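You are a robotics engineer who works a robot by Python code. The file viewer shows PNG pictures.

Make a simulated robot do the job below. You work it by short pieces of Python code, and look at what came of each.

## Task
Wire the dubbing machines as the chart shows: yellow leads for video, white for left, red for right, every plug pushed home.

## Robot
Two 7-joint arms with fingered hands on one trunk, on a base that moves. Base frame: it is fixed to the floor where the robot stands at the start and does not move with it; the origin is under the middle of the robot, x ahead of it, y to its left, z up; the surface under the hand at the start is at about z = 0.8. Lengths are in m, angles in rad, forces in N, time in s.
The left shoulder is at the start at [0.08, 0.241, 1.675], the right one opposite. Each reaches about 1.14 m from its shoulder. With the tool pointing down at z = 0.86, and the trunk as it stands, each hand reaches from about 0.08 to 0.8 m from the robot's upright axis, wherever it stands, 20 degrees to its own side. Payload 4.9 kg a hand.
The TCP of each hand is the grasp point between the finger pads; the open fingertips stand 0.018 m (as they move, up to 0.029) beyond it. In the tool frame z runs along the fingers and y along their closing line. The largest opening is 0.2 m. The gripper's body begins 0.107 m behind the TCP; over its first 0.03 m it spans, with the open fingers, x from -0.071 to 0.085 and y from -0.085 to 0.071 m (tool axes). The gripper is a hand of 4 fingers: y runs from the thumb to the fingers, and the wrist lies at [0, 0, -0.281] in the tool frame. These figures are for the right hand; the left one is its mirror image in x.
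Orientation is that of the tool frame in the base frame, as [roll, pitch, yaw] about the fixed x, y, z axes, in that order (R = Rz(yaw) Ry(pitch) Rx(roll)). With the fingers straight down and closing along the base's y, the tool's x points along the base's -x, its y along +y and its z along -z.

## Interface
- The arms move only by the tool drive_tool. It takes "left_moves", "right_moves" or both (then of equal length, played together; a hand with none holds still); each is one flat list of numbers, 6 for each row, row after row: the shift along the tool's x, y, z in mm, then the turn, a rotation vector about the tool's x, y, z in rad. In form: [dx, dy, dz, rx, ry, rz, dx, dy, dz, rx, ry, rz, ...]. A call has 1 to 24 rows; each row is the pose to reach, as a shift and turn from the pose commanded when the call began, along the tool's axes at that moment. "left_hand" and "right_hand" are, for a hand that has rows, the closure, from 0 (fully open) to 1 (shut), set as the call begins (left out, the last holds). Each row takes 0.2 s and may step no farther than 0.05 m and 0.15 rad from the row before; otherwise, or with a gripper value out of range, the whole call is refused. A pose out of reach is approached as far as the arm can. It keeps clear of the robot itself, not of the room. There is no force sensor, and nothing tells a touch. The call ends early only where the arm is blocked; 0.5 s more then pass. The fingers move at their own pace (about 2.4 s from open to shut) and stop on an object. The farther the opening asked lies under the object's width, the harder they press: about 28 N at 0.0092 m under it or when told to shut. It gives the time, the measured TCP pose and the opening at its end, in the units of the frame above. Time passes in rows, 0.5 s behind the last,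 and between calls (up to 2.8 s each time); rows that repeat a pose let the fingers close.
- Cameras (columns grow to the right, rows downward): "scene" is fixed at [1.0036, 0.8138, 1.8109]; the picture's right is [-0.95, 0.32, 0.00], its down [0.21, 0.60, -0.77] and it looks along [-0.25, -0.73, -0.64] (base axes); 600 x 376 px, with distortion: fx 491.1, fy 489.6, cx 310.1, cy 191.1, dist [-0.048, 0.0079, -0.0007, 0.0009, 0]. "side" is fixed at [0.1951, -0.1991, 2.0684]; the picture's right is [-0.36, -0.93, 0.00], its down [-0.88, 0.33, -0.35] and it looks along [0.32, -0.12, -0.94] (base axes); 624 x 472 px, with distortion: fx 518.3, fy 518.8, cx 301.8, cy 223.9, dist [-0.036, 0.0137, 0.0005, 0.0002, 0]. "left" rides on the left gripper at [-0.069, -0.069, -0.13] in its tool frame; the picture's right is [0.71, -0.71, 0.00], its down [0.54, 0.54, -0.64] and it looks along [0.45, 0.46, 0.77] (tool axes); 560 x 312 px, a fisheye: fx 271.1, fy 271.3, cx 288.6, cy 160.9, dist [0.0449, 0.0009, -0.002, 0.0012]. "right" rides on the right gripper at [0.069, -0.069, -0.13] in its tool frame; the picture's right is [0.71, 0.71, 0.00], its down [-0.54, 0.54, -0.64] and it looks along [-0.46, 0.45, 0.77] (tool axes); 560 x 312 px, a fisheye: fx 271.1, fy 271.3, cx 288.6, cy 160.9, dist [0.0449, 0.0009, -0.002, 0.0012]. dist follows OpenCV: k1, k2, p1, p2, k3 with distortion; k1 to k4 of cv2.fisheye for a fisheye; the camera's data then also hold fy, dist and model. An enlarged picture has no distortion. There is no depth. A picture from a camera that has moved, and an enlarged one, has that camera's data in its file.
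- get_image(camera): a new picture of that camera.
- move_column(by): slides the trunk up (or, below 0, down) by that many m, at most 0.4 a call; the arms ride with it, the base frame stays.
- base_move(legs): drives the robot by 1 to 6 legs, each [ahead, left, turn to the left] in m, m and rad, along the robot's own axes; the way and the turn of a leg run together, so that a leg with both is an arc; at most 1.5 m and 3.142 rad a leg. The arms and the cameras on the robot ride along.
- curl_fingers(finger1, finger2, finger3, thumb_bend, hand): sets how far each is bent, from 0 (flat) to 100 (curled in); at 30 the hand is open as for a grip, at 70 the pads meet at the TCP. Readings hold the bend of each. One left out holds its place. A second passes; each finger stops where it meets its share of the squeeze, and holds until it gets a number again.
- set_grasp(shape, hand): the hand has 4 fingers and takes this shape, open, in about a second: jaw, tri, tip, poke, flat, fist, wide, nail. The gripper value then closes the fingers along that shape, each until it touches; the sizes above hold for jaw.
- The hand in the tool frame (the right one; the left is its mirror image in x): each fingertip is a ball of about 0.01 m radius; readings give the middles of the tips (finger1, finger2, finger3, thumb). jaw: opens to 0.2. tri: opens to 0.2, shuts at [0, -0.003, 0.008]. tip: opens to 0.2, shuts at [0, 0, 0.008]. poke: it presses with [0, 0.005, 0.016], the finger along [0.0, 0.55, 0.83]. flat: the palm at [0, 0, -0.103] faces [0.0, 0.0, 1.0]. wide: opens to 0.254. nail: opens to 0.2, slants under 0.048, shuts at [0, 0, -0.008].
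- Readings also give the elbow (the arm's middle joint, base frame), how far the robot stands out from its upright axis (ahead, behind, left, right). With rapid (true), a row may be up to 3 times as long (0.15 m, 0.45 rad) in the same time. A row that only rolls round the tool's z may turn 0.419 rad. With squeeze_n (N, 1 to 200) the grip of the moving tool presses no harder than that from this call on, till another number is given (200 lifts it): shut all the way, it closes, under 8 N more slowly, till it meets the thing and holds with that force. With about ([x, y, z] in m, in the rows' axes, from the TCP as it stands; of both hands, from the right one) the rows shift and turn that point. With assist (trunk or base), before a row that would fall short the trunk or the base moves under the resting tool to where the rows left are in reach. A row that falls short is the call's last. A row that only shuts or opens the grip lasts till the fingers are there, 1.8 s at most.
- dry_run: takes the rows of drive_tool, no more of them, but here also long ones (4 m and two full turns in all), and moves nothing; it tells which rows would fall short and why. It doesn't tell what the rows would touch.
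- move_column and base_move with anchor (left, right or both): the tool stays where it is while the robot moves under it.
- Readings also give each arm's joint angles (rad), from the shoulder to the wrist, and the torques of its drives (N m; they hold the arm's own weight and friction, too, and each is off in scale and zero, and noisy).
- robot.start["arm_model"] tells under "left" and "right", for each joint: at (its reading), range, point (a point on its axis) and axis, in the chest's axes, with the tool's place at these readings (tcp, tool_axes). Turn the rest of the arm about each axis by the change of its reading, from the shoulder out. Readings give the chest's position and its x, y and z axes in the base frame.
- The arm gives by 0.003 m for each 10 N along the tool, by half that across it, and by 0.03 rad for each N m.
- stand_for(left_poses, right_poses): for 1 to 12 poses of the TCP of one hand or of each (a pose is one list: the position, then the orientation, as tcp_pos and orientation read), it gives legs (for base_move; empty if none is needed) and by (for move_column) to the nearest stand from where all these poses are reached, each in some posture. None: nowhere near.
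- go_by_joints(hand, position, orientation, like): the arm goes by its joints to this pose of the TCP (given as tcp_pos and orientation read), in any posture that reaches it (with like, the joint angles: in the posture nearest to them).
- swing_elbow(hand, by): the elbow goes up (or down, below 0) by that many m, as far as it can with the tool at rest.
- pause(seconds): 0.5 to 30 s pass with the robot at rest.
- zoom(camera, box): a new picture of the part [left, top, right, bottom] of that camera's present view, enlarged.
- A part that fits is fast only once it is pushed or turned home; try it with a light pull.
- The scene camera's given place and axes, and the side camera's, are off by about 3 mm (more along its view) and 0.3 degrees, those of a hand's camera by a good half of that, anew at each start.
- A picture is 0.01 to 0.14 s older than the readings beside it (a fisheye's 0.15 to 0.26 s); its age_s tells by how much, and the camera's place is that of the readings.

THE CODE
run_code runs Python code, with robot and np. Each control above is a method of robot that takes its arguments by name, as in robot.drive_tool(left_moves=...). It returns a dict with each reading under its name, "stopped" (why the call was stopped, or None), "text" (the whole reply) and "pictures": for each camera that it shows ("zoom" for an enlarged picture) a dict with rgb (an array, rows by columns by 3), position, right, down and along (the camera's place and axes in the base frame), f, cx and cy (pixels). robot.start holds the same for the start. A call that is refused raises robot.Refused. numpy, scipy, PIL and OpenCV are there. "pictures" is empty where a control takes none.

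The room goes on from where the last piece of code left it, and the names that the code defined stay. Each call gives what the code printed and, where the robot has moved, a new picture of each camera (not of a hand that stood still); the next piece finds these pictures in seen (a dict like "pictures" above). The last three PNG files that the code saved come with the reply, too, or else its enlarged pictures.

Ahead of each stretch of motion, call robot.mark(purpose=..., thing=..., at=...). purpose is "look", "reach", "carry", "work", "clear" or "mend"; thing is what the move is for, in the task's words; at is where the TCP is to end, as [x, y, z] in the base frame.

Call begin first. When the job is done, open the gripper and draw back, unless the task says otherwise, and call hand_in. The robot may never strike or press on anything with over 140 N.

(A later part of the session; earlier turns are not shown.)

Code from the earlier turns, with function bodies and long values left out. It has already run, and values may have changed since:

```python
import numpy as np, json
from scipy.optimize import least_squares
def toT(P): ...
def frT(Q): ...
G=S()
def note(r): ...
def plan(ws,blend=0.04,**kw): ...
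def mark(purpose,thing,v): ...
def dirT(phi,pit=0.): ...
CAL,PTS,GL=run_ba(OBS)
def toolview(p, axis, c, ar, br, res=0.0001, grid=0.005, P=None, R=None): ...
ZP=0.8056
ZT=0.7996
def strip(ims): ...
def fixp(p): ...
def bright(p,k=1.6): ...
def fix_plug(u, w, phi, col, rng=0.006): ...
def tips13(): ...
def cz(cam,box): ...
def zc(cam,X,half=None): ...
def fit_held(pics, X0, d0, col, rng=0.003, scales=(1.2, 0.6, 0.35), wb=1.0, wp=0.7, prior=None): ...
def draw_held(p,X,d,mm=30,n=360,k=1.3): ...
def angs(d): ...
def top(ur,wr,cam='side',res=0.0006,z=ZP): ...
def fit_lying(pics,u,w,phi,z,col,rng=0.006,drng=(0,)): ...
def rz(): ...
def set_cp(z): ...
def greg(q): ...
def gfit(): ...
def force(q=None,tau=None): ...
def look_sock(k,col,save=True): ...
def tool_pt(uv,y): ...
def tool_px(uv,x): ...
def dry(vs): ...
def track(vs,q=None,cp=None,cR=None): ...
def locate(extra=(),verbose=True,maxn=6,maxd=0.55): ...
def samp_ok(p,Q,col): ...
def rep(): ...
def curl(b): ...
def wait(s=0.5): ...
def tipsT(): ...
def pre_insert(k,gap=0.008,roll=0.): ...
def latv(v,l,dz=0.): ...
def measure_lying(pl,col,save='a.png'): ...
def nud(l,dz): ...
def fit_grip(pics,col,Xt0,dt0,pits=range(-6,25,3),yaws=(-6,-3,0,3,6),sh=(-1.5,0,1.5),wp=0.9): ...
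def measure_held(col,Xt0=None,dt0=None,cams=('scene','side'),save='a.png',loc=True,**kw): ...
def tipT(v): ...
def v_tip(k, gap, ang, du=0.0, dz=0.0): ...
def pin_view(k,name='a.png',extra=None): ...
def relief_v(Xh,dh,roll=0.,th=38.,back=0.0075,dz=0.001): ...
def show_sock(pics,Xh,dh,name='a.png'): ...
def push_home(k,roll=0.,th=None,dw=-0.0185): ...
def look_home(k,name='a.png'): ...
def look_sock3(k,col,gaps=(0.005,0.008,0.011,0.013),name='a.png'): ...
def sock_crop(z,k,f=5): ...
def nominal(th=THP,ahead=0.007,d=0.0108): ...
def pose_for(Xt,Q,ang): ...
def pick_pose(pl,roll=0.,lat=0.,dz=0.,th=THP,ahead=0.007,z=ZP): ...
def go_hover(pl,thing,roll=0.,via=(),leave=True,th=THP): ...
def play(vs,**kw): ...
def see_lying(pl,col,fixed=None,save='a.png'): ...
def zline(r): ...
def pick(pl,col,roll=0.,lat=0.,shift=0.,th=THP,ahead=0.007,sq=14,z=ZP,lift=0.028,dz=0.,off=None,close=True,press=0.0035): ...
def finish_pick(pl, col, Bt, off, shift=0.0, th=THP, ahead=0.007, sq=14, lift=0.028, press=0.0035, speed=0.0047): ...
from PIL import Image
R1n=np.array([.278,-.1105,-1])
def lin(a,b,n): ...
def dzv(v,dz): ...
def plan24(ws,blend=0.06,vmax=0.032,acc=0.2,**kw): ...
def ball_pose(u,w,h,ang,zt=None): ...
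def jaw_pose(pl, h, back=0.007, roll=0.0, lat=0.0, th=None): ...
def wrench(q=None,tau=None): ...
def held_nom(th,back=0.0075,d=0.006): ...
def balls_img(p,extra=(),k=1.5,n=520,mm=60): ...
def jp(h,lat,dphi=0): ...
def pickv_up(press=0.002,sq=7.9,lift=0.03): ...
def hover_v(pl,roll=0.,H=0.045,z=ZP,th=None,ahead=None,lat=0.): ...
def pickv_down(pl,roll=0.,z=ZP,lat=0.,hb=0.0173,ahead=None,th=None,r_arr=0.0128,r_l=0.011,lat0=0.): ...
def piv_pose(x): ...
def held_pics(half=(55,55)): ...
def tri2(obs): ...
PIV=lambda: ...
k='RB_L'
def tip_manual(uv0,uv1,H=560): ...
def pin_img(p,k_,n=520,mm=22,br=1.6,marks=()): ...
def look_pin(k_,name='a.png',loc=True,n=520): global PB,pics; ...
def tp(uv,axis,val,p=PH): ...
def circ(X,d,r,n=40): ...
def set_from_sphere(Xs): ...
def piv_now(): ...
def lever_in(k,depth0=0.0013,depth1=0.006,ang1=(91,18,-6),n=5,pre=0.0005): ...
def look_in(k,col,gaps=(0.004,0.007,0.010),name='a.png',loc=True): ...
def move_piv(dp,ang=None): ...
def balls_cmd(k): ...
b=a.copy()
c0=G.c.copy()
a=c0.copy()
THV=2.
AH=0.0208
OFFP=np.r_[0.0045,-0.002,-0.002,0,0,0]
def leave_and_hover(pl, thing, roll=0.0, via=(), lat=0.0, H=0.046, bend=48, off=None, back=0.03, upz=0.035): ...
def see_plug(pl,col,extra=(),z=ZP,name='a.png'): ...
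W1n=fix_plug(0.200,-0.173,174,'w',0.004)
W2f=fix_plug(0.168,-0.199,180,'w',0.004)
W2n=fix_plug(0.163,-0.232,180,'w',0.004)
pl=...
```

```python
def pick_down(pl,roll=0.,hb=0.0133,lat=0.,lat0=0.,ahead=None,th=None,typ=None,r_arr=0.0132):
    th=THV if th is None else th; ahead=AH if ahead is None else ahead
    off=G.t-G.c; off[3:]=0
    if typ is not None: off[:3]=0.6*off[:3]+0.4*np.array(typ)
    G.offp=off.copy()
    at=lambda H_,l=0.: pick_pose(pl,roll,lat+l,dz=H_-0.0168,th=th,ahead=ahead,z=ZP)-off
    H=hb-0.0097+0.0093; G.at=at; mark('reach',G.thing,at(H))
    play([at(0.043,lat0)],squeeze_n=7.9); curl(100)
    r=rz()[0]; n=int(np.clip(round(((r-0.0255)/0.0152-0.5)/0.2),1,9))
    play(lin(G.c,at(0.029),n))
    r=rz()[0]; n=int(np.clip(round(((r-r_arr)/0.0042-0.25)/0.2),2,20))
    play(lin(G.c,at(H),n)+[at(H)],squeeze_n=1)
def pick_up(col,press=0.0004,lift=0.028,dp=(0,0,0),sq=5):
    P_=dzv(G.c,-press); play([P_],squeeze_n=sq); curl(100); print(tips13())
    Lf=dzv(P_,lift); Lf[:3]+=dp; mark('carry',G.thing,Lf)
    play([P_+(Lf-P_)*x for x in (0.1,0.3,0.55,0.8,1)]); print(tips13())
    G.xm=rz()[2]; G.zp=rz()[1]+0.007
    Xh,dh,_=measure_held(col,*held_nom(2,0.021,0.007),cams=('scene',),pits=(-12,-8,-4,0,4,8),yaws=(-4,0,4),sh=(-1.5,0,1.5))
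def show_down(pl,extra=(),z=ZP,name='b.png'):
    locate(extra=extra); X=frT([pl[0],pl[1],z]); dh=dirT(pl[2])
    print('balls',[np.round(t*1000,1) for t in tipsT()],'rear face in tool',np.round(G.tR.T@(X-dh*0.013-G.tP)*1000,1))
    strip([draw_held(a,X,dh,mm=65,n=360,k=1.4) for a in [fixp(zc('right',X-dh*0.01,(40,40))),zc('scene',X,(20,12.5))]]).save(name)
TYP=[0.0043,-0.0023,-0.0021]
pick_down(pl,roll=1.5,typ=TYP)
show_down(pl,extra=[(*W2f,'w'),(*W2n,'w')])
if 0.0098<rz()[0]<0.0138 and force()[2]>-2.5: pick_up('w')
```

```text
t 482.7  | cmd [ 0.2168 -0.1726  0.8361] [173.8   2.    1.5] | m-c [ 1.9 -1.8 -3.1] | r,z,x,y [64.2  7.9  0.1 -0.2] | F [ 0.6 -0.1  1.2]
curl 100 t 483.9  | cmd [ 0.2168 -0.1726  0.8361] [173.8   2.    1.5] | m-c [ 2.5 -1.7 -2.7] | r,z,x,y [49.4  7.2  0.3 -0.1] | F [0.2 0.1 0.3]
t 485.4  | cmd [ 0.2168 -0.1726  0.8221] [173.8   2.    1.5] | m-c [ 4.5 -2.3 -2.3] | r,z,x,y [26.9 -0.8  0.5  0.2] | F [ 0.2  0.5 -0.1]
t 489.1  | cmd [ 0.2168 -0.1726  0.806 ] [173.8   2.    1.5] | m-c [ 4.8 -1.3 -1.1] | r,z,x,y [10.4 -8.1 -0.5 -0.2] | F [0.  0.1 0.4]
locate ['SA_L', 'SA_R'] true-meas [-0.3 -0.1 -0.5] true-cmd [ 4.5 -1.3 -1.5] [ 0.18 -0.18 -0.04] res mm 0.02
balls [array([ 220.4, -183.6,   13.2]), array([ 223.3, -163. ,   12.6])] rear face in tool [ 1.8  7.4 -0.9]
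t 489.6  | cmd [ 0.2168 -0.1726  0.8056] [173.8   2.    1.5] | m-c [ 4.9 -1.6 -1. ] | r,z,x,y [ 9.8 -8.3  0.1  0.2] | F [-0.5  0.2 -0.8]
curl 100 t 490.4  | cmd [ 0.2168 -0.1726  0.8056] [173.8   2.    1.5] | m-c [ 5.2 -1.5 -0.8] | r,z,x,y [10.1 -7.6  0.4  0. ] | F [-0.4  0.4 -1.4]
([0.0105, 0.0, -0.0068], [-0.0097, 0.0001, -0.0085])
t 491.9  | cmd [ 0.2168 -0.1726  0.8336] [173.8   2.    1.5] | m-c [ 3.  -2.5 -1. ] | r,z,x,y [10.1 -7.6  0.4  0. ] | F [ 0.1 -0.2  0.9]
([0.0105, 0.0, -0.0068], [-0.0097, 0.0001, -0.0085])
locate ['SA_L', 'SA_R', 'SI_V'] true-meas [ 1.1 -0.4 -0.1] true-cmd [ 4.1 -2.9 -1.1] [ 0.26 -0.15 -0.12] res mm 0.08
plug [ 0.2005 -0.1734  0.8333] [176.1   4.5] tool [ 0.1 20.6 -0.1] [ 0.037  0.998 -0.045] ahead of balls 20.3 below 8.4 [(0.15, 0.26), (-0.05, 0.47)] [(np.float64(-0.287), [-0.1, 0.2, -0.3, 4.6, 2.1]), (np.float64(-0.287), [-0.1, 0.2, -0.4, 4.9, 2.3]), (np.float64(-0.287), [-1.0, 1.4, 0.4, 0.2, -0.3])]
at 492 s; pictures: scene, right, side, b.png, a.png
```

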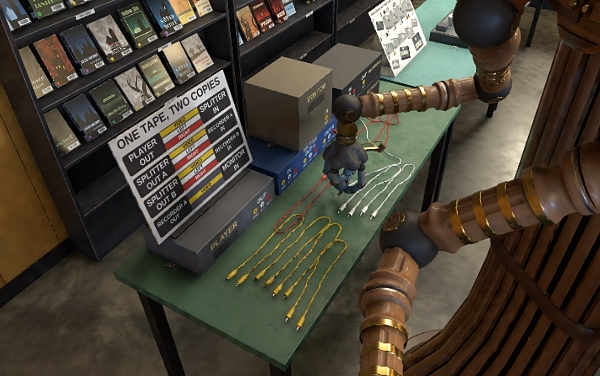

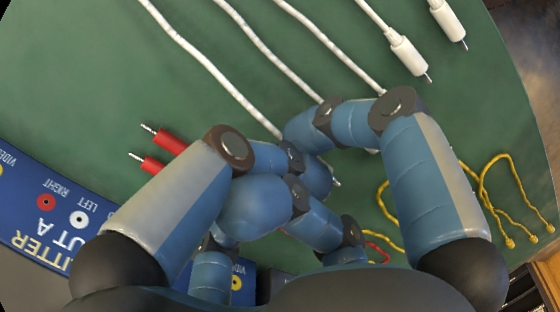

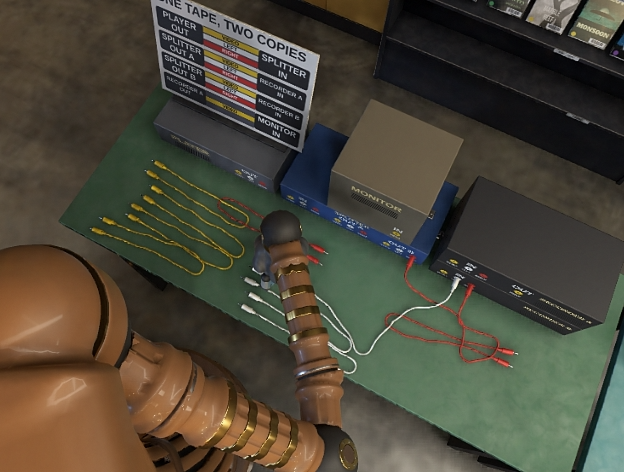

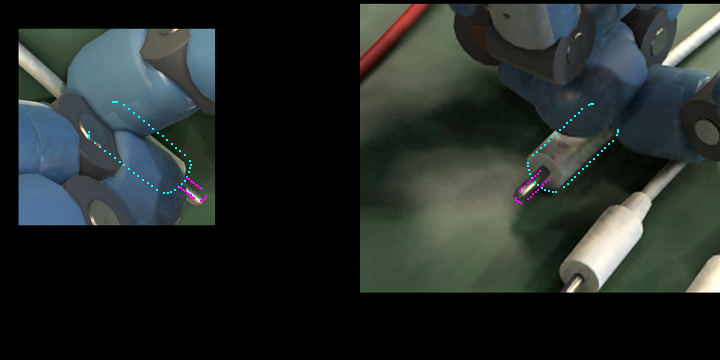

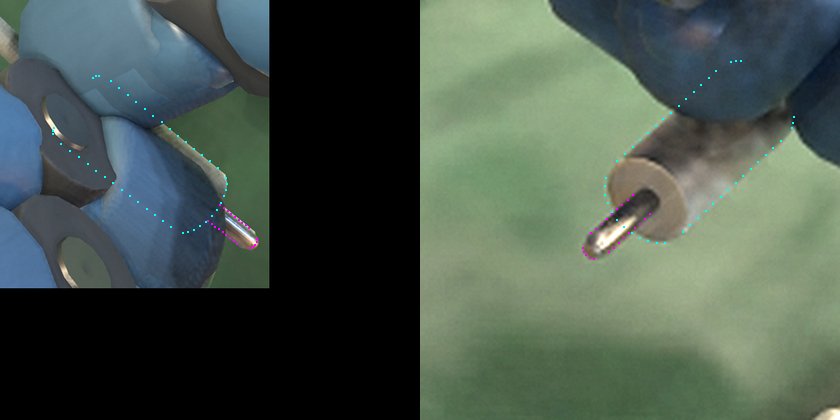

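```python
def fing(q1,q2,c=0.6):
    a=np.radians([q1,q1+q2,q1+q2*(1+c)]); L=np.array([71,40.5,27.5]); return np.array([57-L@np.sin(a),-118+L@np.cos(a)]),np.degrees(a[2])
def fik(r,z): return least_squares(lambda q:fing(*q)[0]-[r,z],[-10,35]).x
q100=fik(-23,-67); print('q100',q100)
for b in (30,33,36,38,40,42,45,48,52,56,62):
    q0=fik(110-2.5*(b-30),8); s=np.linspace(0,1,2001); pts=np.array([fing(*(q0+(q100-q0)*x))[0] for x in s]); al=np.array([fing(*(q0+(q100-q0)*x))[1] for x in s]); i=np.argmin(pts[:,0]); 
    f=lambda r:np.interp(-r,-pts[:i,0],pts[:i,1]); print(b,np.round(q0,1),'z at r 50,30,12,10:',np.round([f(50),f(30),f(12),f(10)],1),'alpha',round(np.interp(-10,-pts[:i,0],al[:i]),1))
print(fing(*fik(10,8))[1])
Image.new('RGB',(8,8)).save('a.png')
```

```text
q100 [15.6314 72.8328]
30 [-32.5  16. ] z at r 50,30,12,10: [10.6  3.6 -7.3 -8.9] alpha 71.6
33 [-34.2  23.7] z at r 50,30,12,10: [  8.    0.9 -10.  -11.6] alpha 75.2
36 [-34.1  28.7] z at r 50,30,12,10: [  6.4  -0.7 -11.6 -13.1] alpha 77.2
38 [-33.6  31.3] z at r 50,30,12,10: [  5.7  -1.4 -12.3 -13.8] alpha 78.1
40 [-32.6  33.4] z at r 50,30,12,10: [  5.2  -1.9 -12.8 -14.3] alpha 78.7
42 [-31.4  35. ] z at r 50,30,12,10: [  4.9  -2.2 -13.  -14.6] alpha 79.1
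45 [-29.2  36.9] z at r 50,30,12,10: [  4.9  -2.2 -13.  -14.6] alpha 79.1
48 [-26.4  37.9] z at r 50,30,12,10: [  5.4  -1.7 -12.5 -14.1] alpha 78.4
52 [-22.1  38.3] z at r 50,30,12,10: [  6.9  -0.2 -11.1 -12.6] alpha 76.6
56 [-17.   37.4] z at r 50,30,12,10: [  8.    2.3  -8.6 -10.2] alpha 73.3
62 [-8.2 33.7] z at r 50,30,12,10: [ 8.   8.  -2.6 -4.2] alpha 64.9
42.75050948682795
at 492 s; pictures: a.png
```

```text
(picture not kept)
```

```python
def caps(name='a.png'):
    p=cz('right',[290,80,350,140]); pv=toolview(bright(p,1.8),1,-0.0115,(0.022,0.05),(-0.034,-0.006),res=0.00007,grid=0.004)
    p2=cz('right',[370,70,430,130]); pv2=toolview(bright(p2,1.8),1,-0.0115,(0.050,0.078),(-0.062,-0.034),res=0.00007,grid=0.004)
    p3=cz('right',[262,130,322,190]); pv3=toolview(bright(p3,2.2),0,0.0115,(-0.02,0.008),(-0.042,-0.014),res=0.00007,grid=0.004)
    strip([pv,pv2,pv3]).save(name)
caps(); print(G.r['right_fingertips'],G.r['right_bend'])
```

```text
[[0.0105, 0.0, -0.0068], [-0.0002, -0.0234, -0.0662], [-0.0097, 0.0001, -0.0085], [-0.0001, 0.0199, -0.021]] [74.0, 100.0, 74.0, 87.0]
at 492 s; pictures: a.png
```

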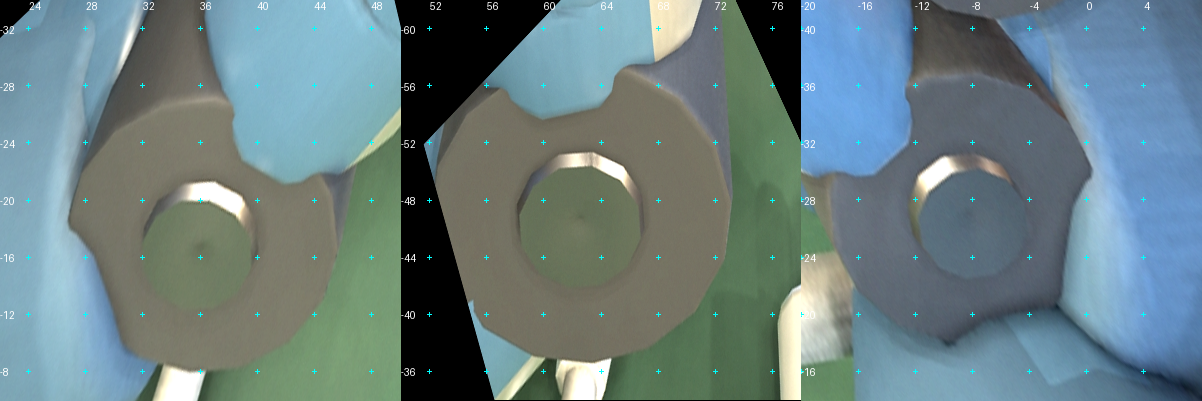

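```python
def curlT(b=100,t=90):
    r=robot.curl_fingers(hand='right',finger1=b,finger3=b,thumb_bend=t); note(r); print('curl',b,end=' '); rep(); print(r['right_fingertips']); return r
curlT(); caps('b.png')
G.xm=rz()[2]; G.zp=rz()[1]+0.007
Xh,dh,_=measure_held('w',cams=('scene',),pits=(-8,-4,0,4,8),yaws=(-4,0,4),sh=(-1.5,0,1.5))
```

```text
curl 100 t 492.8  | cmd [ 0.2168 -0.1726  0.8336] [173.8   2.    1.5] | m-c [ 2.9 -2.4 -1.1] | r,z,x,y [ 9.8 -6.4  0.1  0.2] | F [0.1 0.  0.4]
[[0.0099, -0.0002, -0.0054], [-0.0002, -0.0234, -0.0662], [-0.0097, 0.0007, -0.0073], [-0.0002, 0.0208, -0.0222]]
locate ['SA_L', 'SA_R', 'SI_V'] true-meas [ 0.9 -0.5  0.2] true-cmd [ 3.8 -2.9 -0.8] [ 0.28 -0.12 -0.02] res mm 0.05
plug [ 0.1998 -0.1731  0.832 ] [177.5   5.9] tool [-0.2 21.   1.4] [ 0.062  0.996 -0.069] ahead of balls 20.3 below 9.2 [(0.21, 0.43), (-0.02, 0.46)] [(np.float64(-0.334), [0.3, -1.6, -0.3, 1.3, 3.5]), (np.float64(-0.334), [0.2, -1.5, -0.3, 0.9, 3.4]), (np.float64(-0.333), [0.4, -1.6, -0.3, 1.5, 3.7])]
at 493 s; pictures: scene, side, b.png, a.png
```

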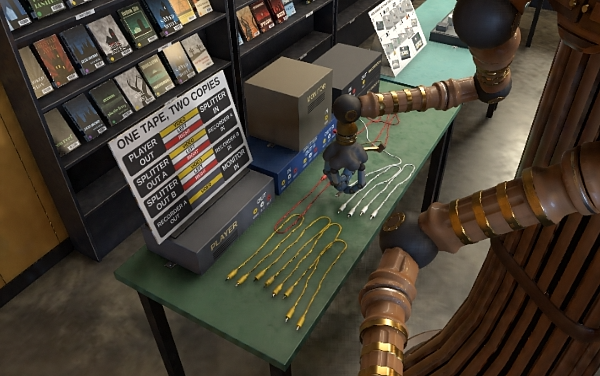

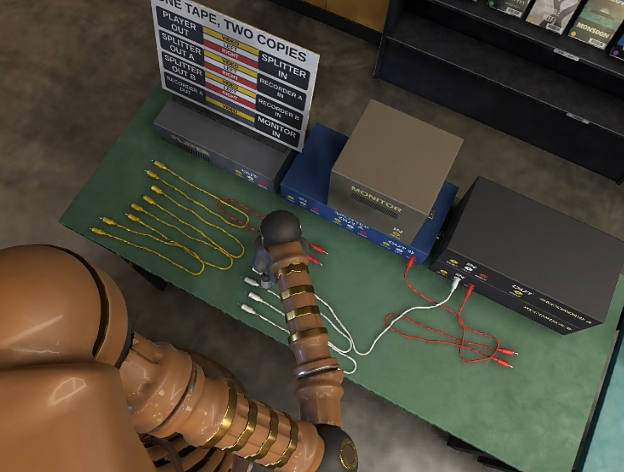

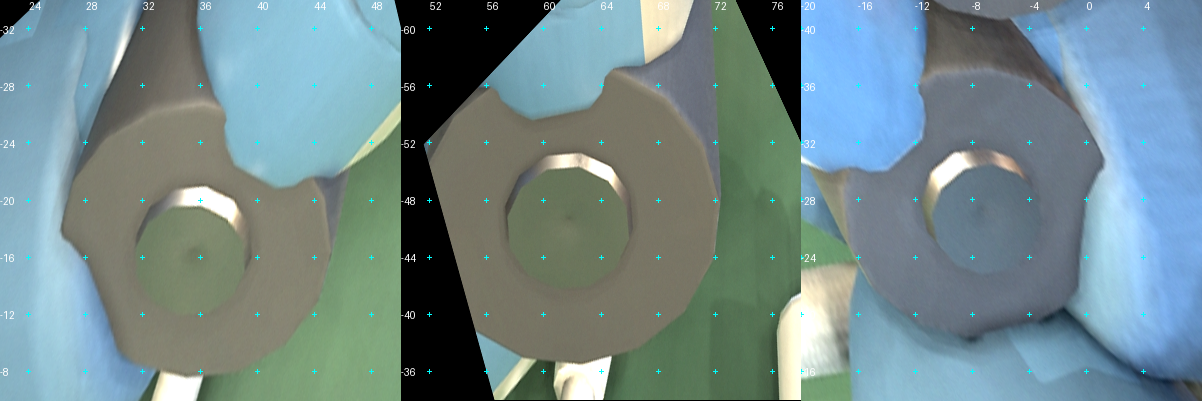

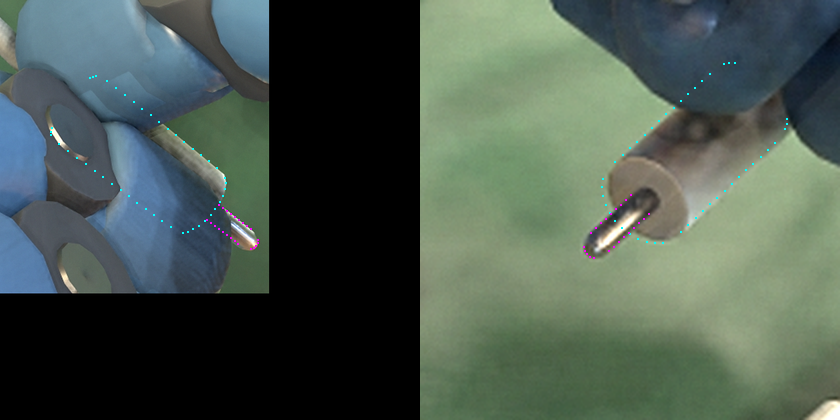

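```python
dn=dzv(G.c,-0.0255); mark('mend',G.thing,dn)
play(plan([dn],vmax=0.012),squeeze_n=4)
curl(44)
up=G.at(0.046); play(plan([up],vmax=0.012))
play([dzv(up,0.0005)],squeeze_n=200)
curlT(44,89)
if rz()[0]<0.072: wait(0.5)
caps('b.png'); print(G.r['right_fingertips'])
pl=see_plug(pl,'w',extra=[(*W2f,'w'),(*W2n,'w')])
```

```text
t 494.5  | cmd [ 0.2168 -0.1726  0.8081] [173.8   2.    1.5] | m-c [ 4.1 -2.1 -2.8] | r,z,x,y [ 9.  -6.6 -0.7  0.3] | F [-0.2  0.2 -1. ]
curl 44 t 495.7  | cmd [ 0.2168 -0.1726  0.8081] [173.8   2.    1.5] | m-c [ 3.7 -2.2 -2.7] | r,z,x,y [15.6 -3.7 -0.   0.6] | F [ 0.1 -0.4  0. ]
t 497.5  | cmd [ 0.2168 -0.1726  0.8391] [173.8   2.    1.5] | m-c [ 6.5 -2.3 -2.3] | r,z,x,y [27.9  4.9  0.1 -0.1] | F [ 0.2  0.  -0. ]
t 498.2  | cmd [ 0.2168 -0.1726  0.8396] [173.8   2.    1.5] | m-c [ 5.  -3.  -1.8] | r,z,x,y [49.9  9.   0.3  0.4] | F [0.  0.  0.2]
curl 44 t 499.3  | cmd [ 0.2168 -0.1726  0.8396] [173.8   2.    1.5] | m-c [ 5.  -3.  -1.9] | r,z,x,y [74.9  8.4 -0.2  0.2] | F [0.3 0.1 0.3]
[[0.0747, -0.0004, 0.0077], [0.0002, -0.0251, -0.0672], [-0.0751, 0.0007, 0.0092], [-0.0003, 0.0197, -0.018]]
[[0.0747, -0.0004, 0.0077], [0.0002, -0.0251, -0.0672], [-0.0751, 0.0007, 0.0092], [-0.0003, 0.0197, -0.018]]
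locate ['SA_L', 'SA_R', 'SI_V', 'plug', 'plug'] true-meas [ 0.1  0.1 -0.5] true-cmd [ 5.  -2.9 -2.4] [ 0.34 -0.1  -0.08] res mm 0.19
hand cam [  0.2009  -0.1747 176.4298] 0.8 vs given [ 0.  -1.2  2.6]
two cams [ 0.2008 -0.1746  0.8053] [176.8   0.8] [(np.float32(0.81), np.float32(0.67)), (np.float32(0.44), np.float32(0.26))]
at 499 s; pictures: scene, right, side, b.png, a.png
```

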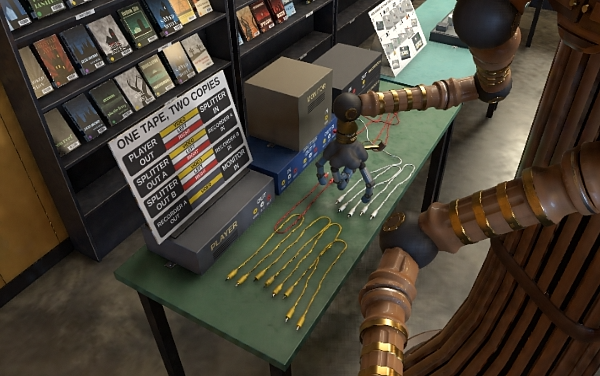

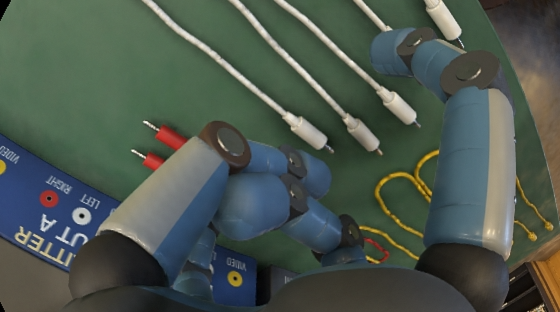

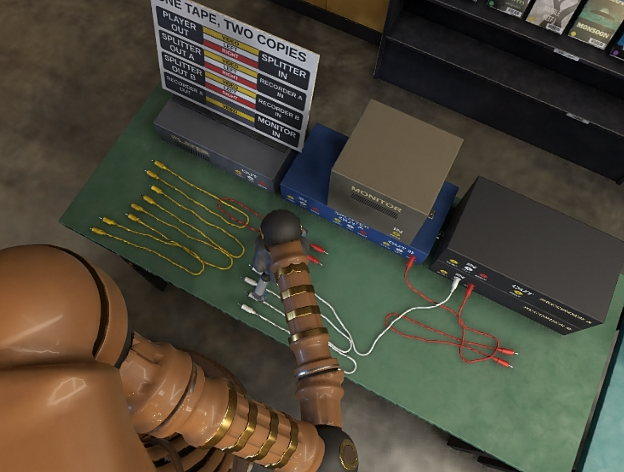

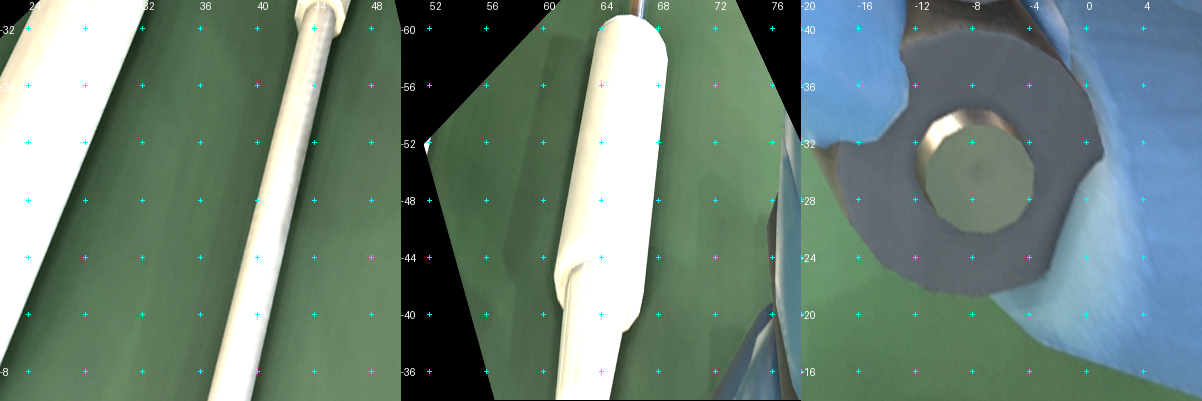

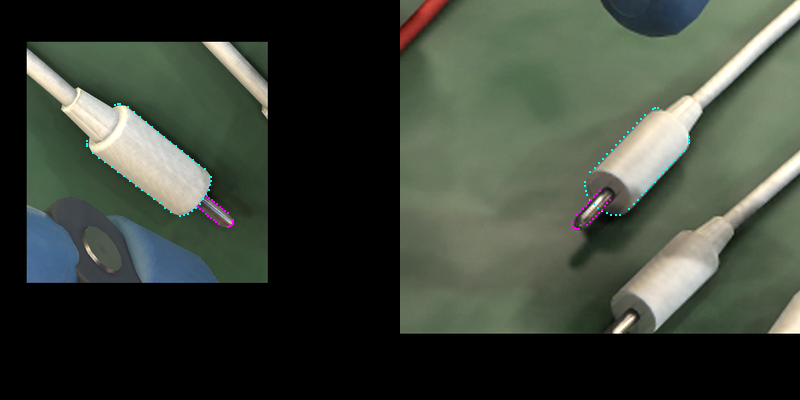

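```python
r=robot.curl_fingers(hand='right',thumb_bend=85.7); note(r); print(r['right_fingertips'],r['right_bend'])
def thumb_view(name='b.png'):
    p3=cz('right',[250,120,350,220]); toolview(bright(p3,2.2),0,0.0115,(-0.03,0.04),(-0.065,-0.005),res=0.00012,grid=0.005).save(name)
thumb_view('a.png')
```

```text
[[0.0747, -0.0004, 0.0077], [0.0009, -0.0253, -0.066], [-0.0751, 0.0007, 0.0092], [-0.0004, 0.0168, -0.0144]] [44.0, 100.0, 44.0, 84.0]
at 501 s; pictures: scene, side, a.png
```

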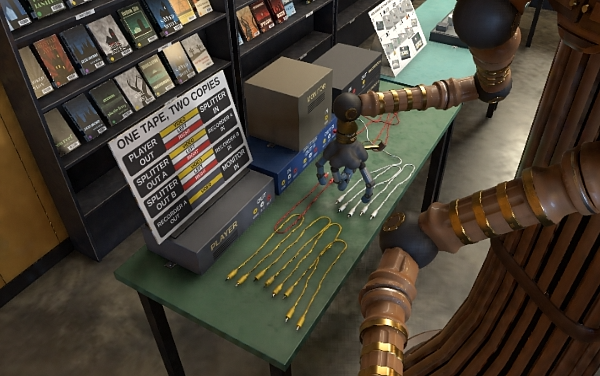

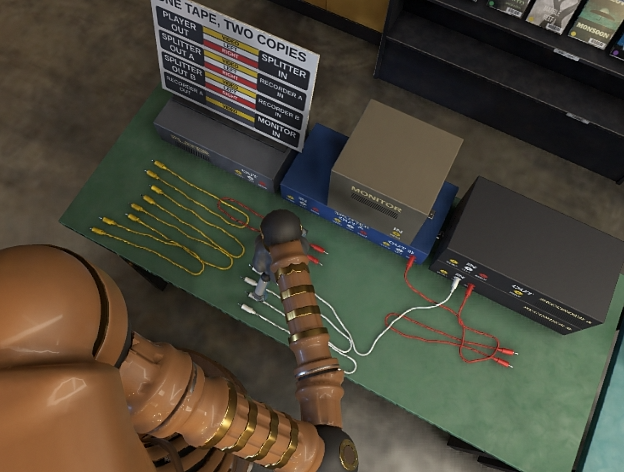

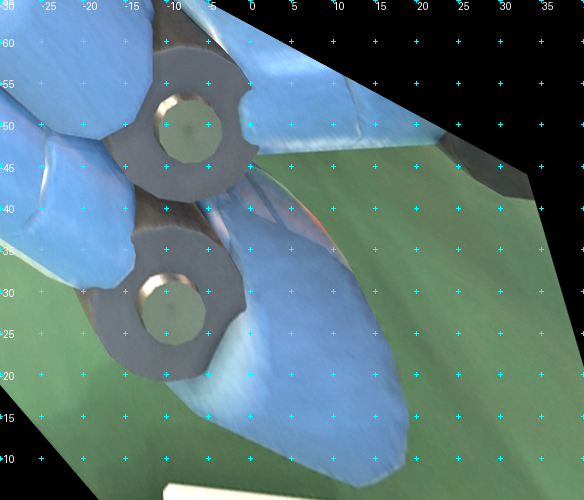

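```python
r=robot.curl_fingers(hand='right',thumb_bend=80); note(r); print(r['right_fingertips'],r['right_bend']); thumb_view('b.png')
```

```text
[[0.0747, -0.0004, 0.0077], [0.0003, -0.0258, -0.0603], [-0.0751, 0.0007, 0.0092], [0.0004, 0.01, -0.0059]] [44.0, 100.0, 44.0, 80.0]
at 502 s; pictures: scene, side, b.png
```

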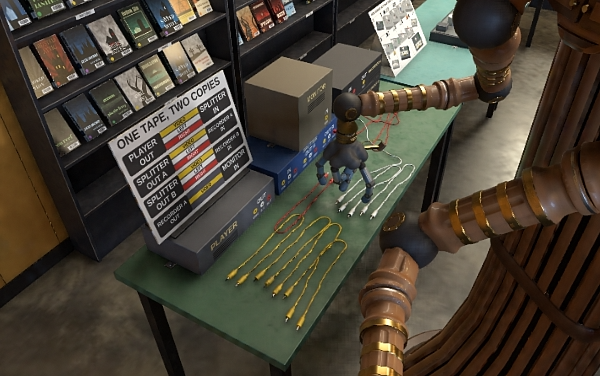

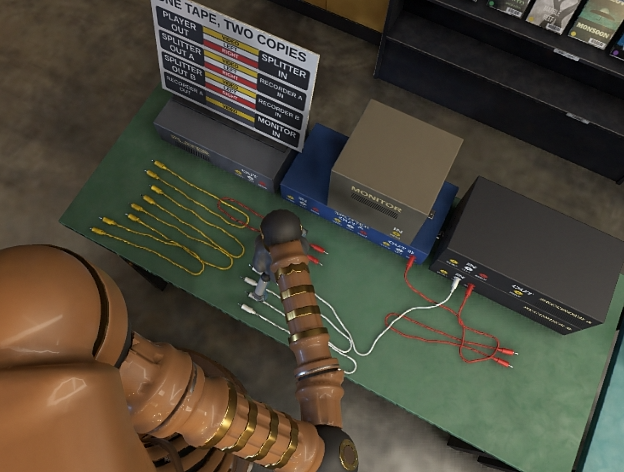

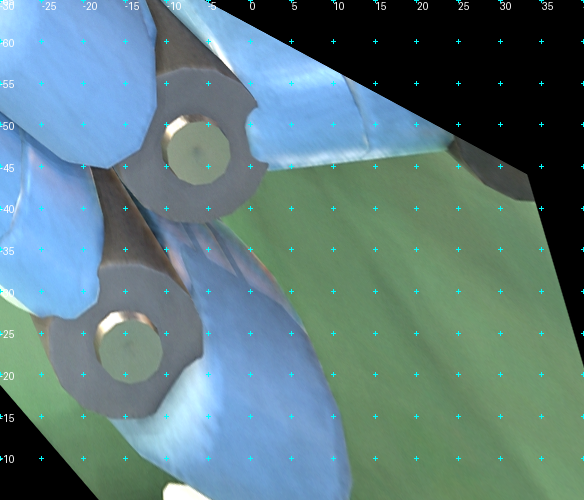

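```python
r=robot.curl_fingers(hand='right',thumb_bend=61,finger2=100); note(r); print(r['right_fingertips'],r['right_bend'])
play([dzv(G.c,-0.0005)],squeeze_n=7.9); print(G.r['right_fingertips'],G.r['right_bend']); thumb_view('b.png')
```

```text
[[0.0747, -0.0004, 0.0077], [-0.0004, -0.026, -0.0575], [-0.0751, 0.0007, 0.0092], [-0.0001, -0.0314, 0.008]] [44.0, 100.0, 44.0, 61.0]
t 503.3  | cmd [ 0.2168 -0.1726  0.8391] [173.8   2.    1.5] | m-c [ 4.3 -1.8 -2.9] | r,z,x,y [74.9  8.4 -0.2  0.2] | F [ 0.3  0.4 -0.1]
[[0.0747, -0.0004, 0.0077], [-0.0004, -0.026, -0.0575], [-0.0751, 0.0007, 0.0092], [-0.0001, -0.0318, 0.0083]] [44.0, 100.0, 44.0, 61.0]
at 503 s; pictures: scene, right, side, b.png
```

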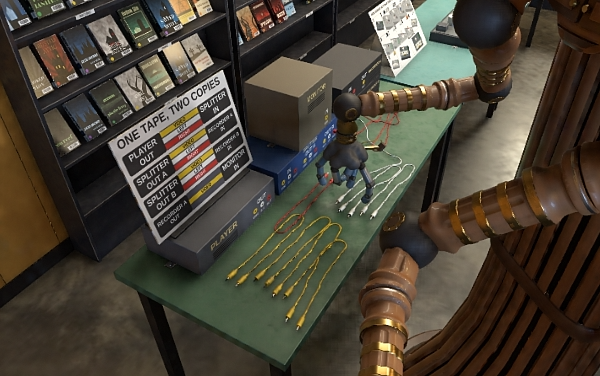

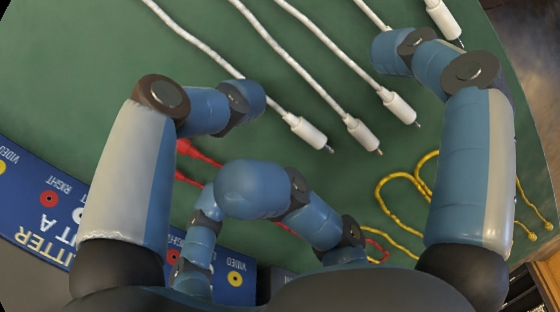

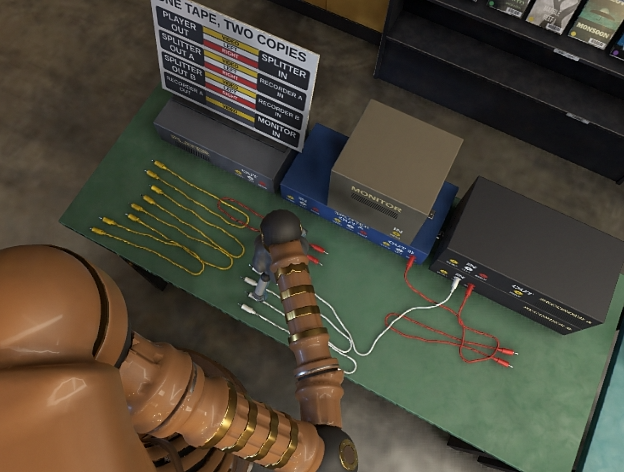

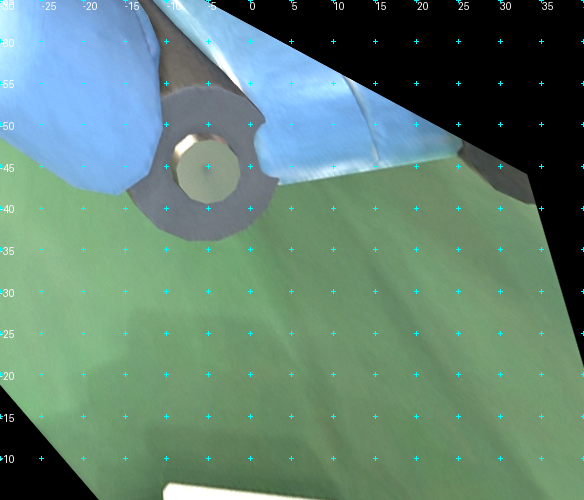

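```python
play([dzv(G.c,0.0003)],squeeze_n=200)
r=robot.curl_fingers(hand='right',thumb_bend=88); note(r); print(r['right_fingertips'],r['right_bend'])
wait(0.6); print(G.r['right_fingertips'],G.r['right_bend']); thumb_view('b.png')
```

```text
t 503.6  | cmd [ 0.2168 -0.1726  0.8394] [173.8   2.    1.5] | m-c [ 4.3 -1.8 -3.2] | r,z,x,y [74.9  8.4 -0.2  0.2] | F [ 0.3 -0.1  0.8]
[[0.0747, -0.0004, 0.0077], [0.0, -0.0244, -0.0592], [-0.0751, 0.0007, 0.0092], [-0.0002, 0.0171, -0.0162]] [44.0, 100.0, 44.0, 83.0]
t 505.5  | cmd [ 0.2168 -0.1726  0.8394] [173.8   2.    1.5] | m-c [ 4.4 -1.8 -3.1] | r,z,x,y [74.9  8.4 -0.2  0.2] | F [ 0.2 -0.   0.3]
[[0.0747, -0.0004, 0.0077], [-0.0003, -0.0256, -0.0594], [-0.0751, 0.0007, 0.0092], [-0.0007, 0.0164, -0.0149]] [44.0, 100.0, 44.0, 85.0]
at 505 s; pictures: scene, side, b.png
```

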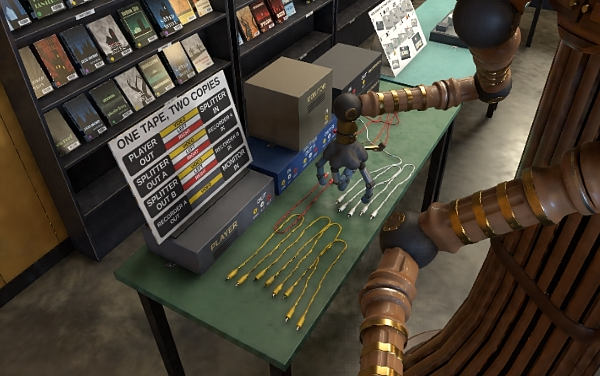

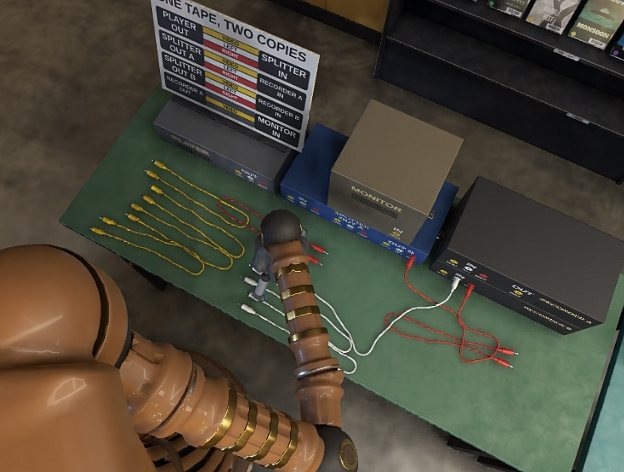

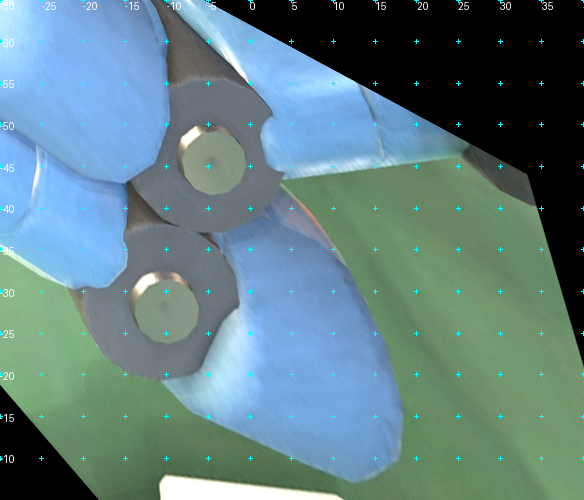

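```python
import time, inspect
print(G.r['right_fingertips'])
thumb_view('b.png')
```

```text
[[0.0747, -0.0004, 0.0077], [-0.0003, -0.0256, -0.0594], [-0.0751, 0.0007, 0.0092], [-0.0007, 0.0164, -0.0149]]
at 505 s; pictures: b.png
```

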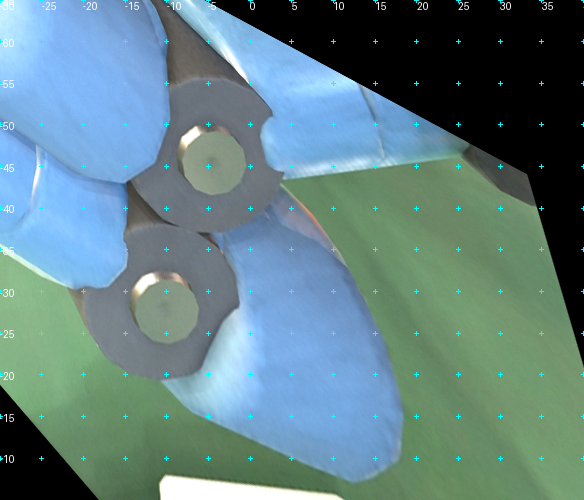

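```python
import linecache
print(len(G.log), type(G.log[0]), [type(x) for x in G.log[0]] if not isinstance(G.log[0],dict) else list(G.log[0].keys()))
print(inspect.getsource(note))
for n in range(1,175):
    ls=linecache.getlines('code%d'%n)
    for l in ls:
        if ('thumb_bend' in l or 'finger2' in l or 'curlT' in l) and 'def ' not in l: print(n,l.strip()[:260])
thumb_view('b.png')
```

```text
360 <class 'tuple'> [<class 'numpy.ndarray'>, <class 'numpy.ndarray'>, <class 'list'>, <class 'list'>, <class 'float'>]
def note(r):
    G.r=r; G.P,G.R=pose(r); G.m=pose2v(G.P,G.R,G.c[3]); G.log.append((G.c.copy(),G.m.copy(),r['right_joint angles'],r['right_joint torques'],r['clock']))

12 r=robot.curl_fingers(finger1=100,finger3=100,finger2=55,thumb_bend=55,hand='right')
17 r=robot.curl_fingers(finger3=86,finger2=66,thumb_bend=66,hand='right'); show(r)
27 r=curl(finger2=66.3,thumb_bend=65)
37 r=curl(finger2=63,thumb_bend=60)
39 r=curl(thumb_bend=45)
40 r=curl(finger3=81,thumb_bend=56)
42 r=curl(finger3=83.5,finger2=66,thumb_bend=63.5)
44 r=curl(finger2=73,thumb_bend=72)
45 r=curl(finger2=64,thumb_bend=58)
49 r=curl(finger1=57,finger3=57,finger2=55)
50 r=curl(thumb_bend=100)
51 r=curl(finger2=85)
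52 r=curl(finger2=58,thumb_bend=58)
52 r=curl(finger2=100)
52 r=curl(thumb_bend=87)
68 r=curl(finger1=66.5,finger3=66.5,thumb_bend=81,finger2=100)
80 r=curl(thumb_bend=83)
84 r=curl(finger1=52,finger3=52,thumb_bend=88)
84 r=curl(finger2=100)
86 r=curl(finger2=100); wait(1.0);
at 505 s; pictures: b.png
```

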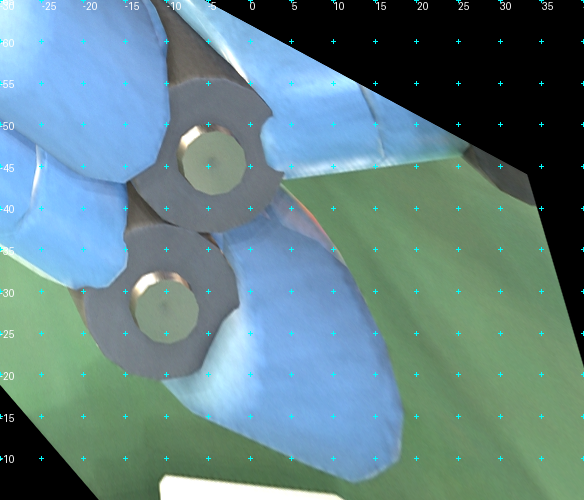

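```python
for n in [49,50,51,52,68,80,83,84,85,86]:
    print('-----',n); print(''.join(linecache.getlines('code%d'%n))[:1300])
ks=[k_ for k_ in linecache.cache.keys() if str(k_).startswith('code')]; print(len(ks),ks[-3:])
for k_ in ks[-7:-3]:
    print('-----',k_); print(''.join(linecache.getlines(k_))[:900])
print({k_:v for k_,v in G.r.items() if k_ not in('pictures','text') and 'left' not in k_})
thumb_view('b.png')
```

```text
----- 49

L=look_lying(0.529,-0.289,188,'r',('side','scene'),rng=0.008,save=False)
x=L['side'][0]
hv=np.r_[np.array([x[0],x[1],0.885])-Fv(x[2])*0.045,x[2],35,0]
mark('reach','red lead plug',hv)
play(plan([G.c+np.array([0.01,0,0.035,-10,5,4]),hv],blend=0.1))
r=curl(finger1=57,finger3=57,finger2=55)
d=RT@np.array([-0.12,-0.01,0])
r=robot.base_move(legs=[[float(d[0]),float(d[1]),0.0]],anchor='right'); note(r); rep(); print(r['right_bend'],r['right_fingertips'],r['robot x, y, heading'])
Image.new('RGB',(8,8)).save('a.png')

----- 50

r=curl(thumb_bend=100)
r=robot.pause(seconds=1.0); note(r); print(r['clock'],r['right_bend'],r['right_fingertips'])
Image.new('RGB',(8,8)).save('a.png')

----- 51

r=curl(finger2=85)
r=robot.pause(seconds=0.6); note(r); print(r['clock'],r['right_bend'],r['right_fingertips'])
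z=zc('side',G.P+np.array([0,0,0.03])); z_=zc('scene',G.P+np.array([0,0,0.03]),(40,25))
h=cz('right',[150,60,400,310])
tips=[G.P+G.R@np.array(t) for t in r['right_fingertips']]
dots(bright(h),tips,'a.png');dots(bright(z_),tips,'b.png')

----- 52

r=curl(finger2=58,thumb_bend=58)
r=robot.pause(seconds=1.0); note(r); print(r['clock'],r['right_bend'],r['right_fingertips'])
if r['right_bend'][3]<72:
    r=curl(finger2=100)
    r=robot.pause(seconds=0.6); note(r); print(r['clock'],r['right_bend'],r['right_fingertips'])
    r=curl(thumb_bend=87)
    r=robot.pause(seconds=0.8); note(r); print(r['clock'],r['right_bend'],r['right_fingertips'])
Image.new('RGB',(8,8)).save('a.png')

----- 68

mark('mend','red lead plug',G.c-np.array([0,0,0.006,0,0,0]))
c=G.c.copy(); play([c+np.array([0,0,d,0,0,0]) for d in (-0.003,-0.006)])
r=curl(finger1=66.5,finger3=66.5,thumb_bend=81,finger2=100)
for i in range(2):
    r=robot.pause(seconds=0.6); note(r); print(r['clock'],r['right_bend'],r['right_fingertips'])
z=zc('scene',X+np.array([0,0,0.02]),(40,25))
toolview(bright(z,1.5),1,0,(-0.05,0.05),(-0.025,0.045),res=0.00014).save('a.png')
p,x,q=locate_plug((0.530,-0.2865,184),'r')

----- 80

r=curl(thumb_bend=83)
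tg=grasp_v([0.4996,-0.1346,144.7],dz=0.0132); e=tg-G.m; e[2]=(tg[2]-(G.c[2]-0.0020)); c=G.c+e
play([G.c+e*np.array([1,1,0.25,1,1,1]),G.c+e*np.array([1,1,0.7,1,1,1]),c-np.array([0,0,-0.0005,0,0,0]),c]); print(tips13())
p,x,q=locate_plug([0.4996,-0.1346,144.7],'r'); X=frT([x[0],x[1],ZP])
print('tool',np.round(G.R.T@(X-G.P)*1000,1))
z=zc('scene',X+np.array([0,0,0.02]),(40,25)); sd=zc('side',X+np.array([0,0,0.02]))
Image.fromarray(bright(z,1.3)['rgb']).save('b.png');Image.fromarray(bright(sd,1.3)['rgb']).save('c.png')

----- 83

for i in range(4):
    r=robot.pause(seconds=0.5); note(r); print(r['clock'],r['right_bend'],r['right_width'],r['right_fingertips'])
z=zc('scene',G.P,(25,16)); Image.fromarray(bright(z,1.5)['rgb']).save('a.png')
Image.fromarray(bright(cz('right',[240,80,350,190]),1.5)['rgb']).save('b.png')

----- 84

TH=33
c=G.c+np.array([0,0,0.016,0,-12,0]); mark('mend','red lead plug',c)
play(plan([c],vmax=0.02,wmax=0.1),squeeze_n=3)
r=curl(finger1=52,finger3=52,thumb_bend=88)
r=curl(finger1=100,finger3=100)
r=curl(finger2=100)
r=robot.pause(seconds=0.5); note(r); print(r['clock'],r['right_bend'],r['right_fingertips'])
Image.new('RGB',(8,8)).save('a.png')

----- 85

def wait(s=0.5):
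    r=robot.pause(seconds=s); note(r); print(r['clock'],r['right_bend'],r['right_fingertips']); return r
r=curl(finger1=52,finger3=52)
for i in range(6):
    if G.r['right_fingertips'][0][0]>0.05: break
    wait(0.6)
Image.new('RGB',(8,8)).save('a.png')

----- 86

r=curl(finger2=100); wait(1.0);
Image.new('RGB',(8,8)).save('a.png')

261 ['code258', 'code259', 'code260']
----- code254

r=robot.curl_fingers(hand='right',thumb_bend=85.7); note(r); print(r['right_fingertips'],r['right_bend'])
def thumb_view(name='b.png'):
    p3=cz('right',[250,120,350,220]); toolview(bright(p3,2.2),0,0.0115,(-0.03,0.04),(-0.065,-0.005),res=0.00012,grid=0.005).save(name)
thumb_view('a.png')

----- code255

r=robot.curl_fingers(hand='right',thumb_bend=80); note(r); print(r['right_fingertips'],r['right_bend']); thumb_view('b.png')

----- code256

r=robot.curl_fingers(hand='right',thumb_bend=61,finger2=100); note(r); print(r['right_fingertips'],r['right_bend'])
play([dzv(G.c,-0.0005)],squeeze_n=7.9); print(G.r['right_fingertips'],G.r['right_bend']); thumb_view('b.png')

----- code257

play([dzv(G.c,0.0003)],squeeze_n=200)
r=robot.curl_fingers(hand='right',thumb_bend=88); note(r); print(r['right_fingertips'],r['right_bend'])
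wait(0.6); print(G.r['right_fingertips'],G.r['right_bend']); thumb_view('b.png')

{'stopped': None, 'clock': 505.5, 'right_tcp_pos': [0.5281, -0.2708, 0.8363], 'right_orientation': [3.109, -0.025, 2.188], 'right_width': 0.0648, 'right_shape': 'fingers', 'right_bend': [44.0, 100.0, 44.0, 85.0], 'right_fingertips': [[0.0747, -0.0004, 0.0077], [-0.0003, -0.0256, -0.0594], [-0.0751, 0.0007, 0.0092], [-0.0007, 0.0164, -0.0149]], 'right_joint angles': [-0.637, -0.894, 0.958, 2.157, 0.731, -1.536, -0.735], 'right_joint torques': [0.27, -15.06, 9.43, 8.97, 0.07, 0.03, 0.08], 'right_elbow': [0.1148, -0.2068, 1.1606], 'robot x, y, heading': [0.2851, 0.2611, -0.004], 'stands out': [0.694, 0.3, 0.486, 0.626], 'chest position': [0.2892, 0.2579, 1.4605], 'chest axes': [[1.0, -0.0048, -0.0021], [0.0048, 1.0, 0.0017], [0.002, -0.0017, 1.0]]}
at 505 s; pictures: b.png
```

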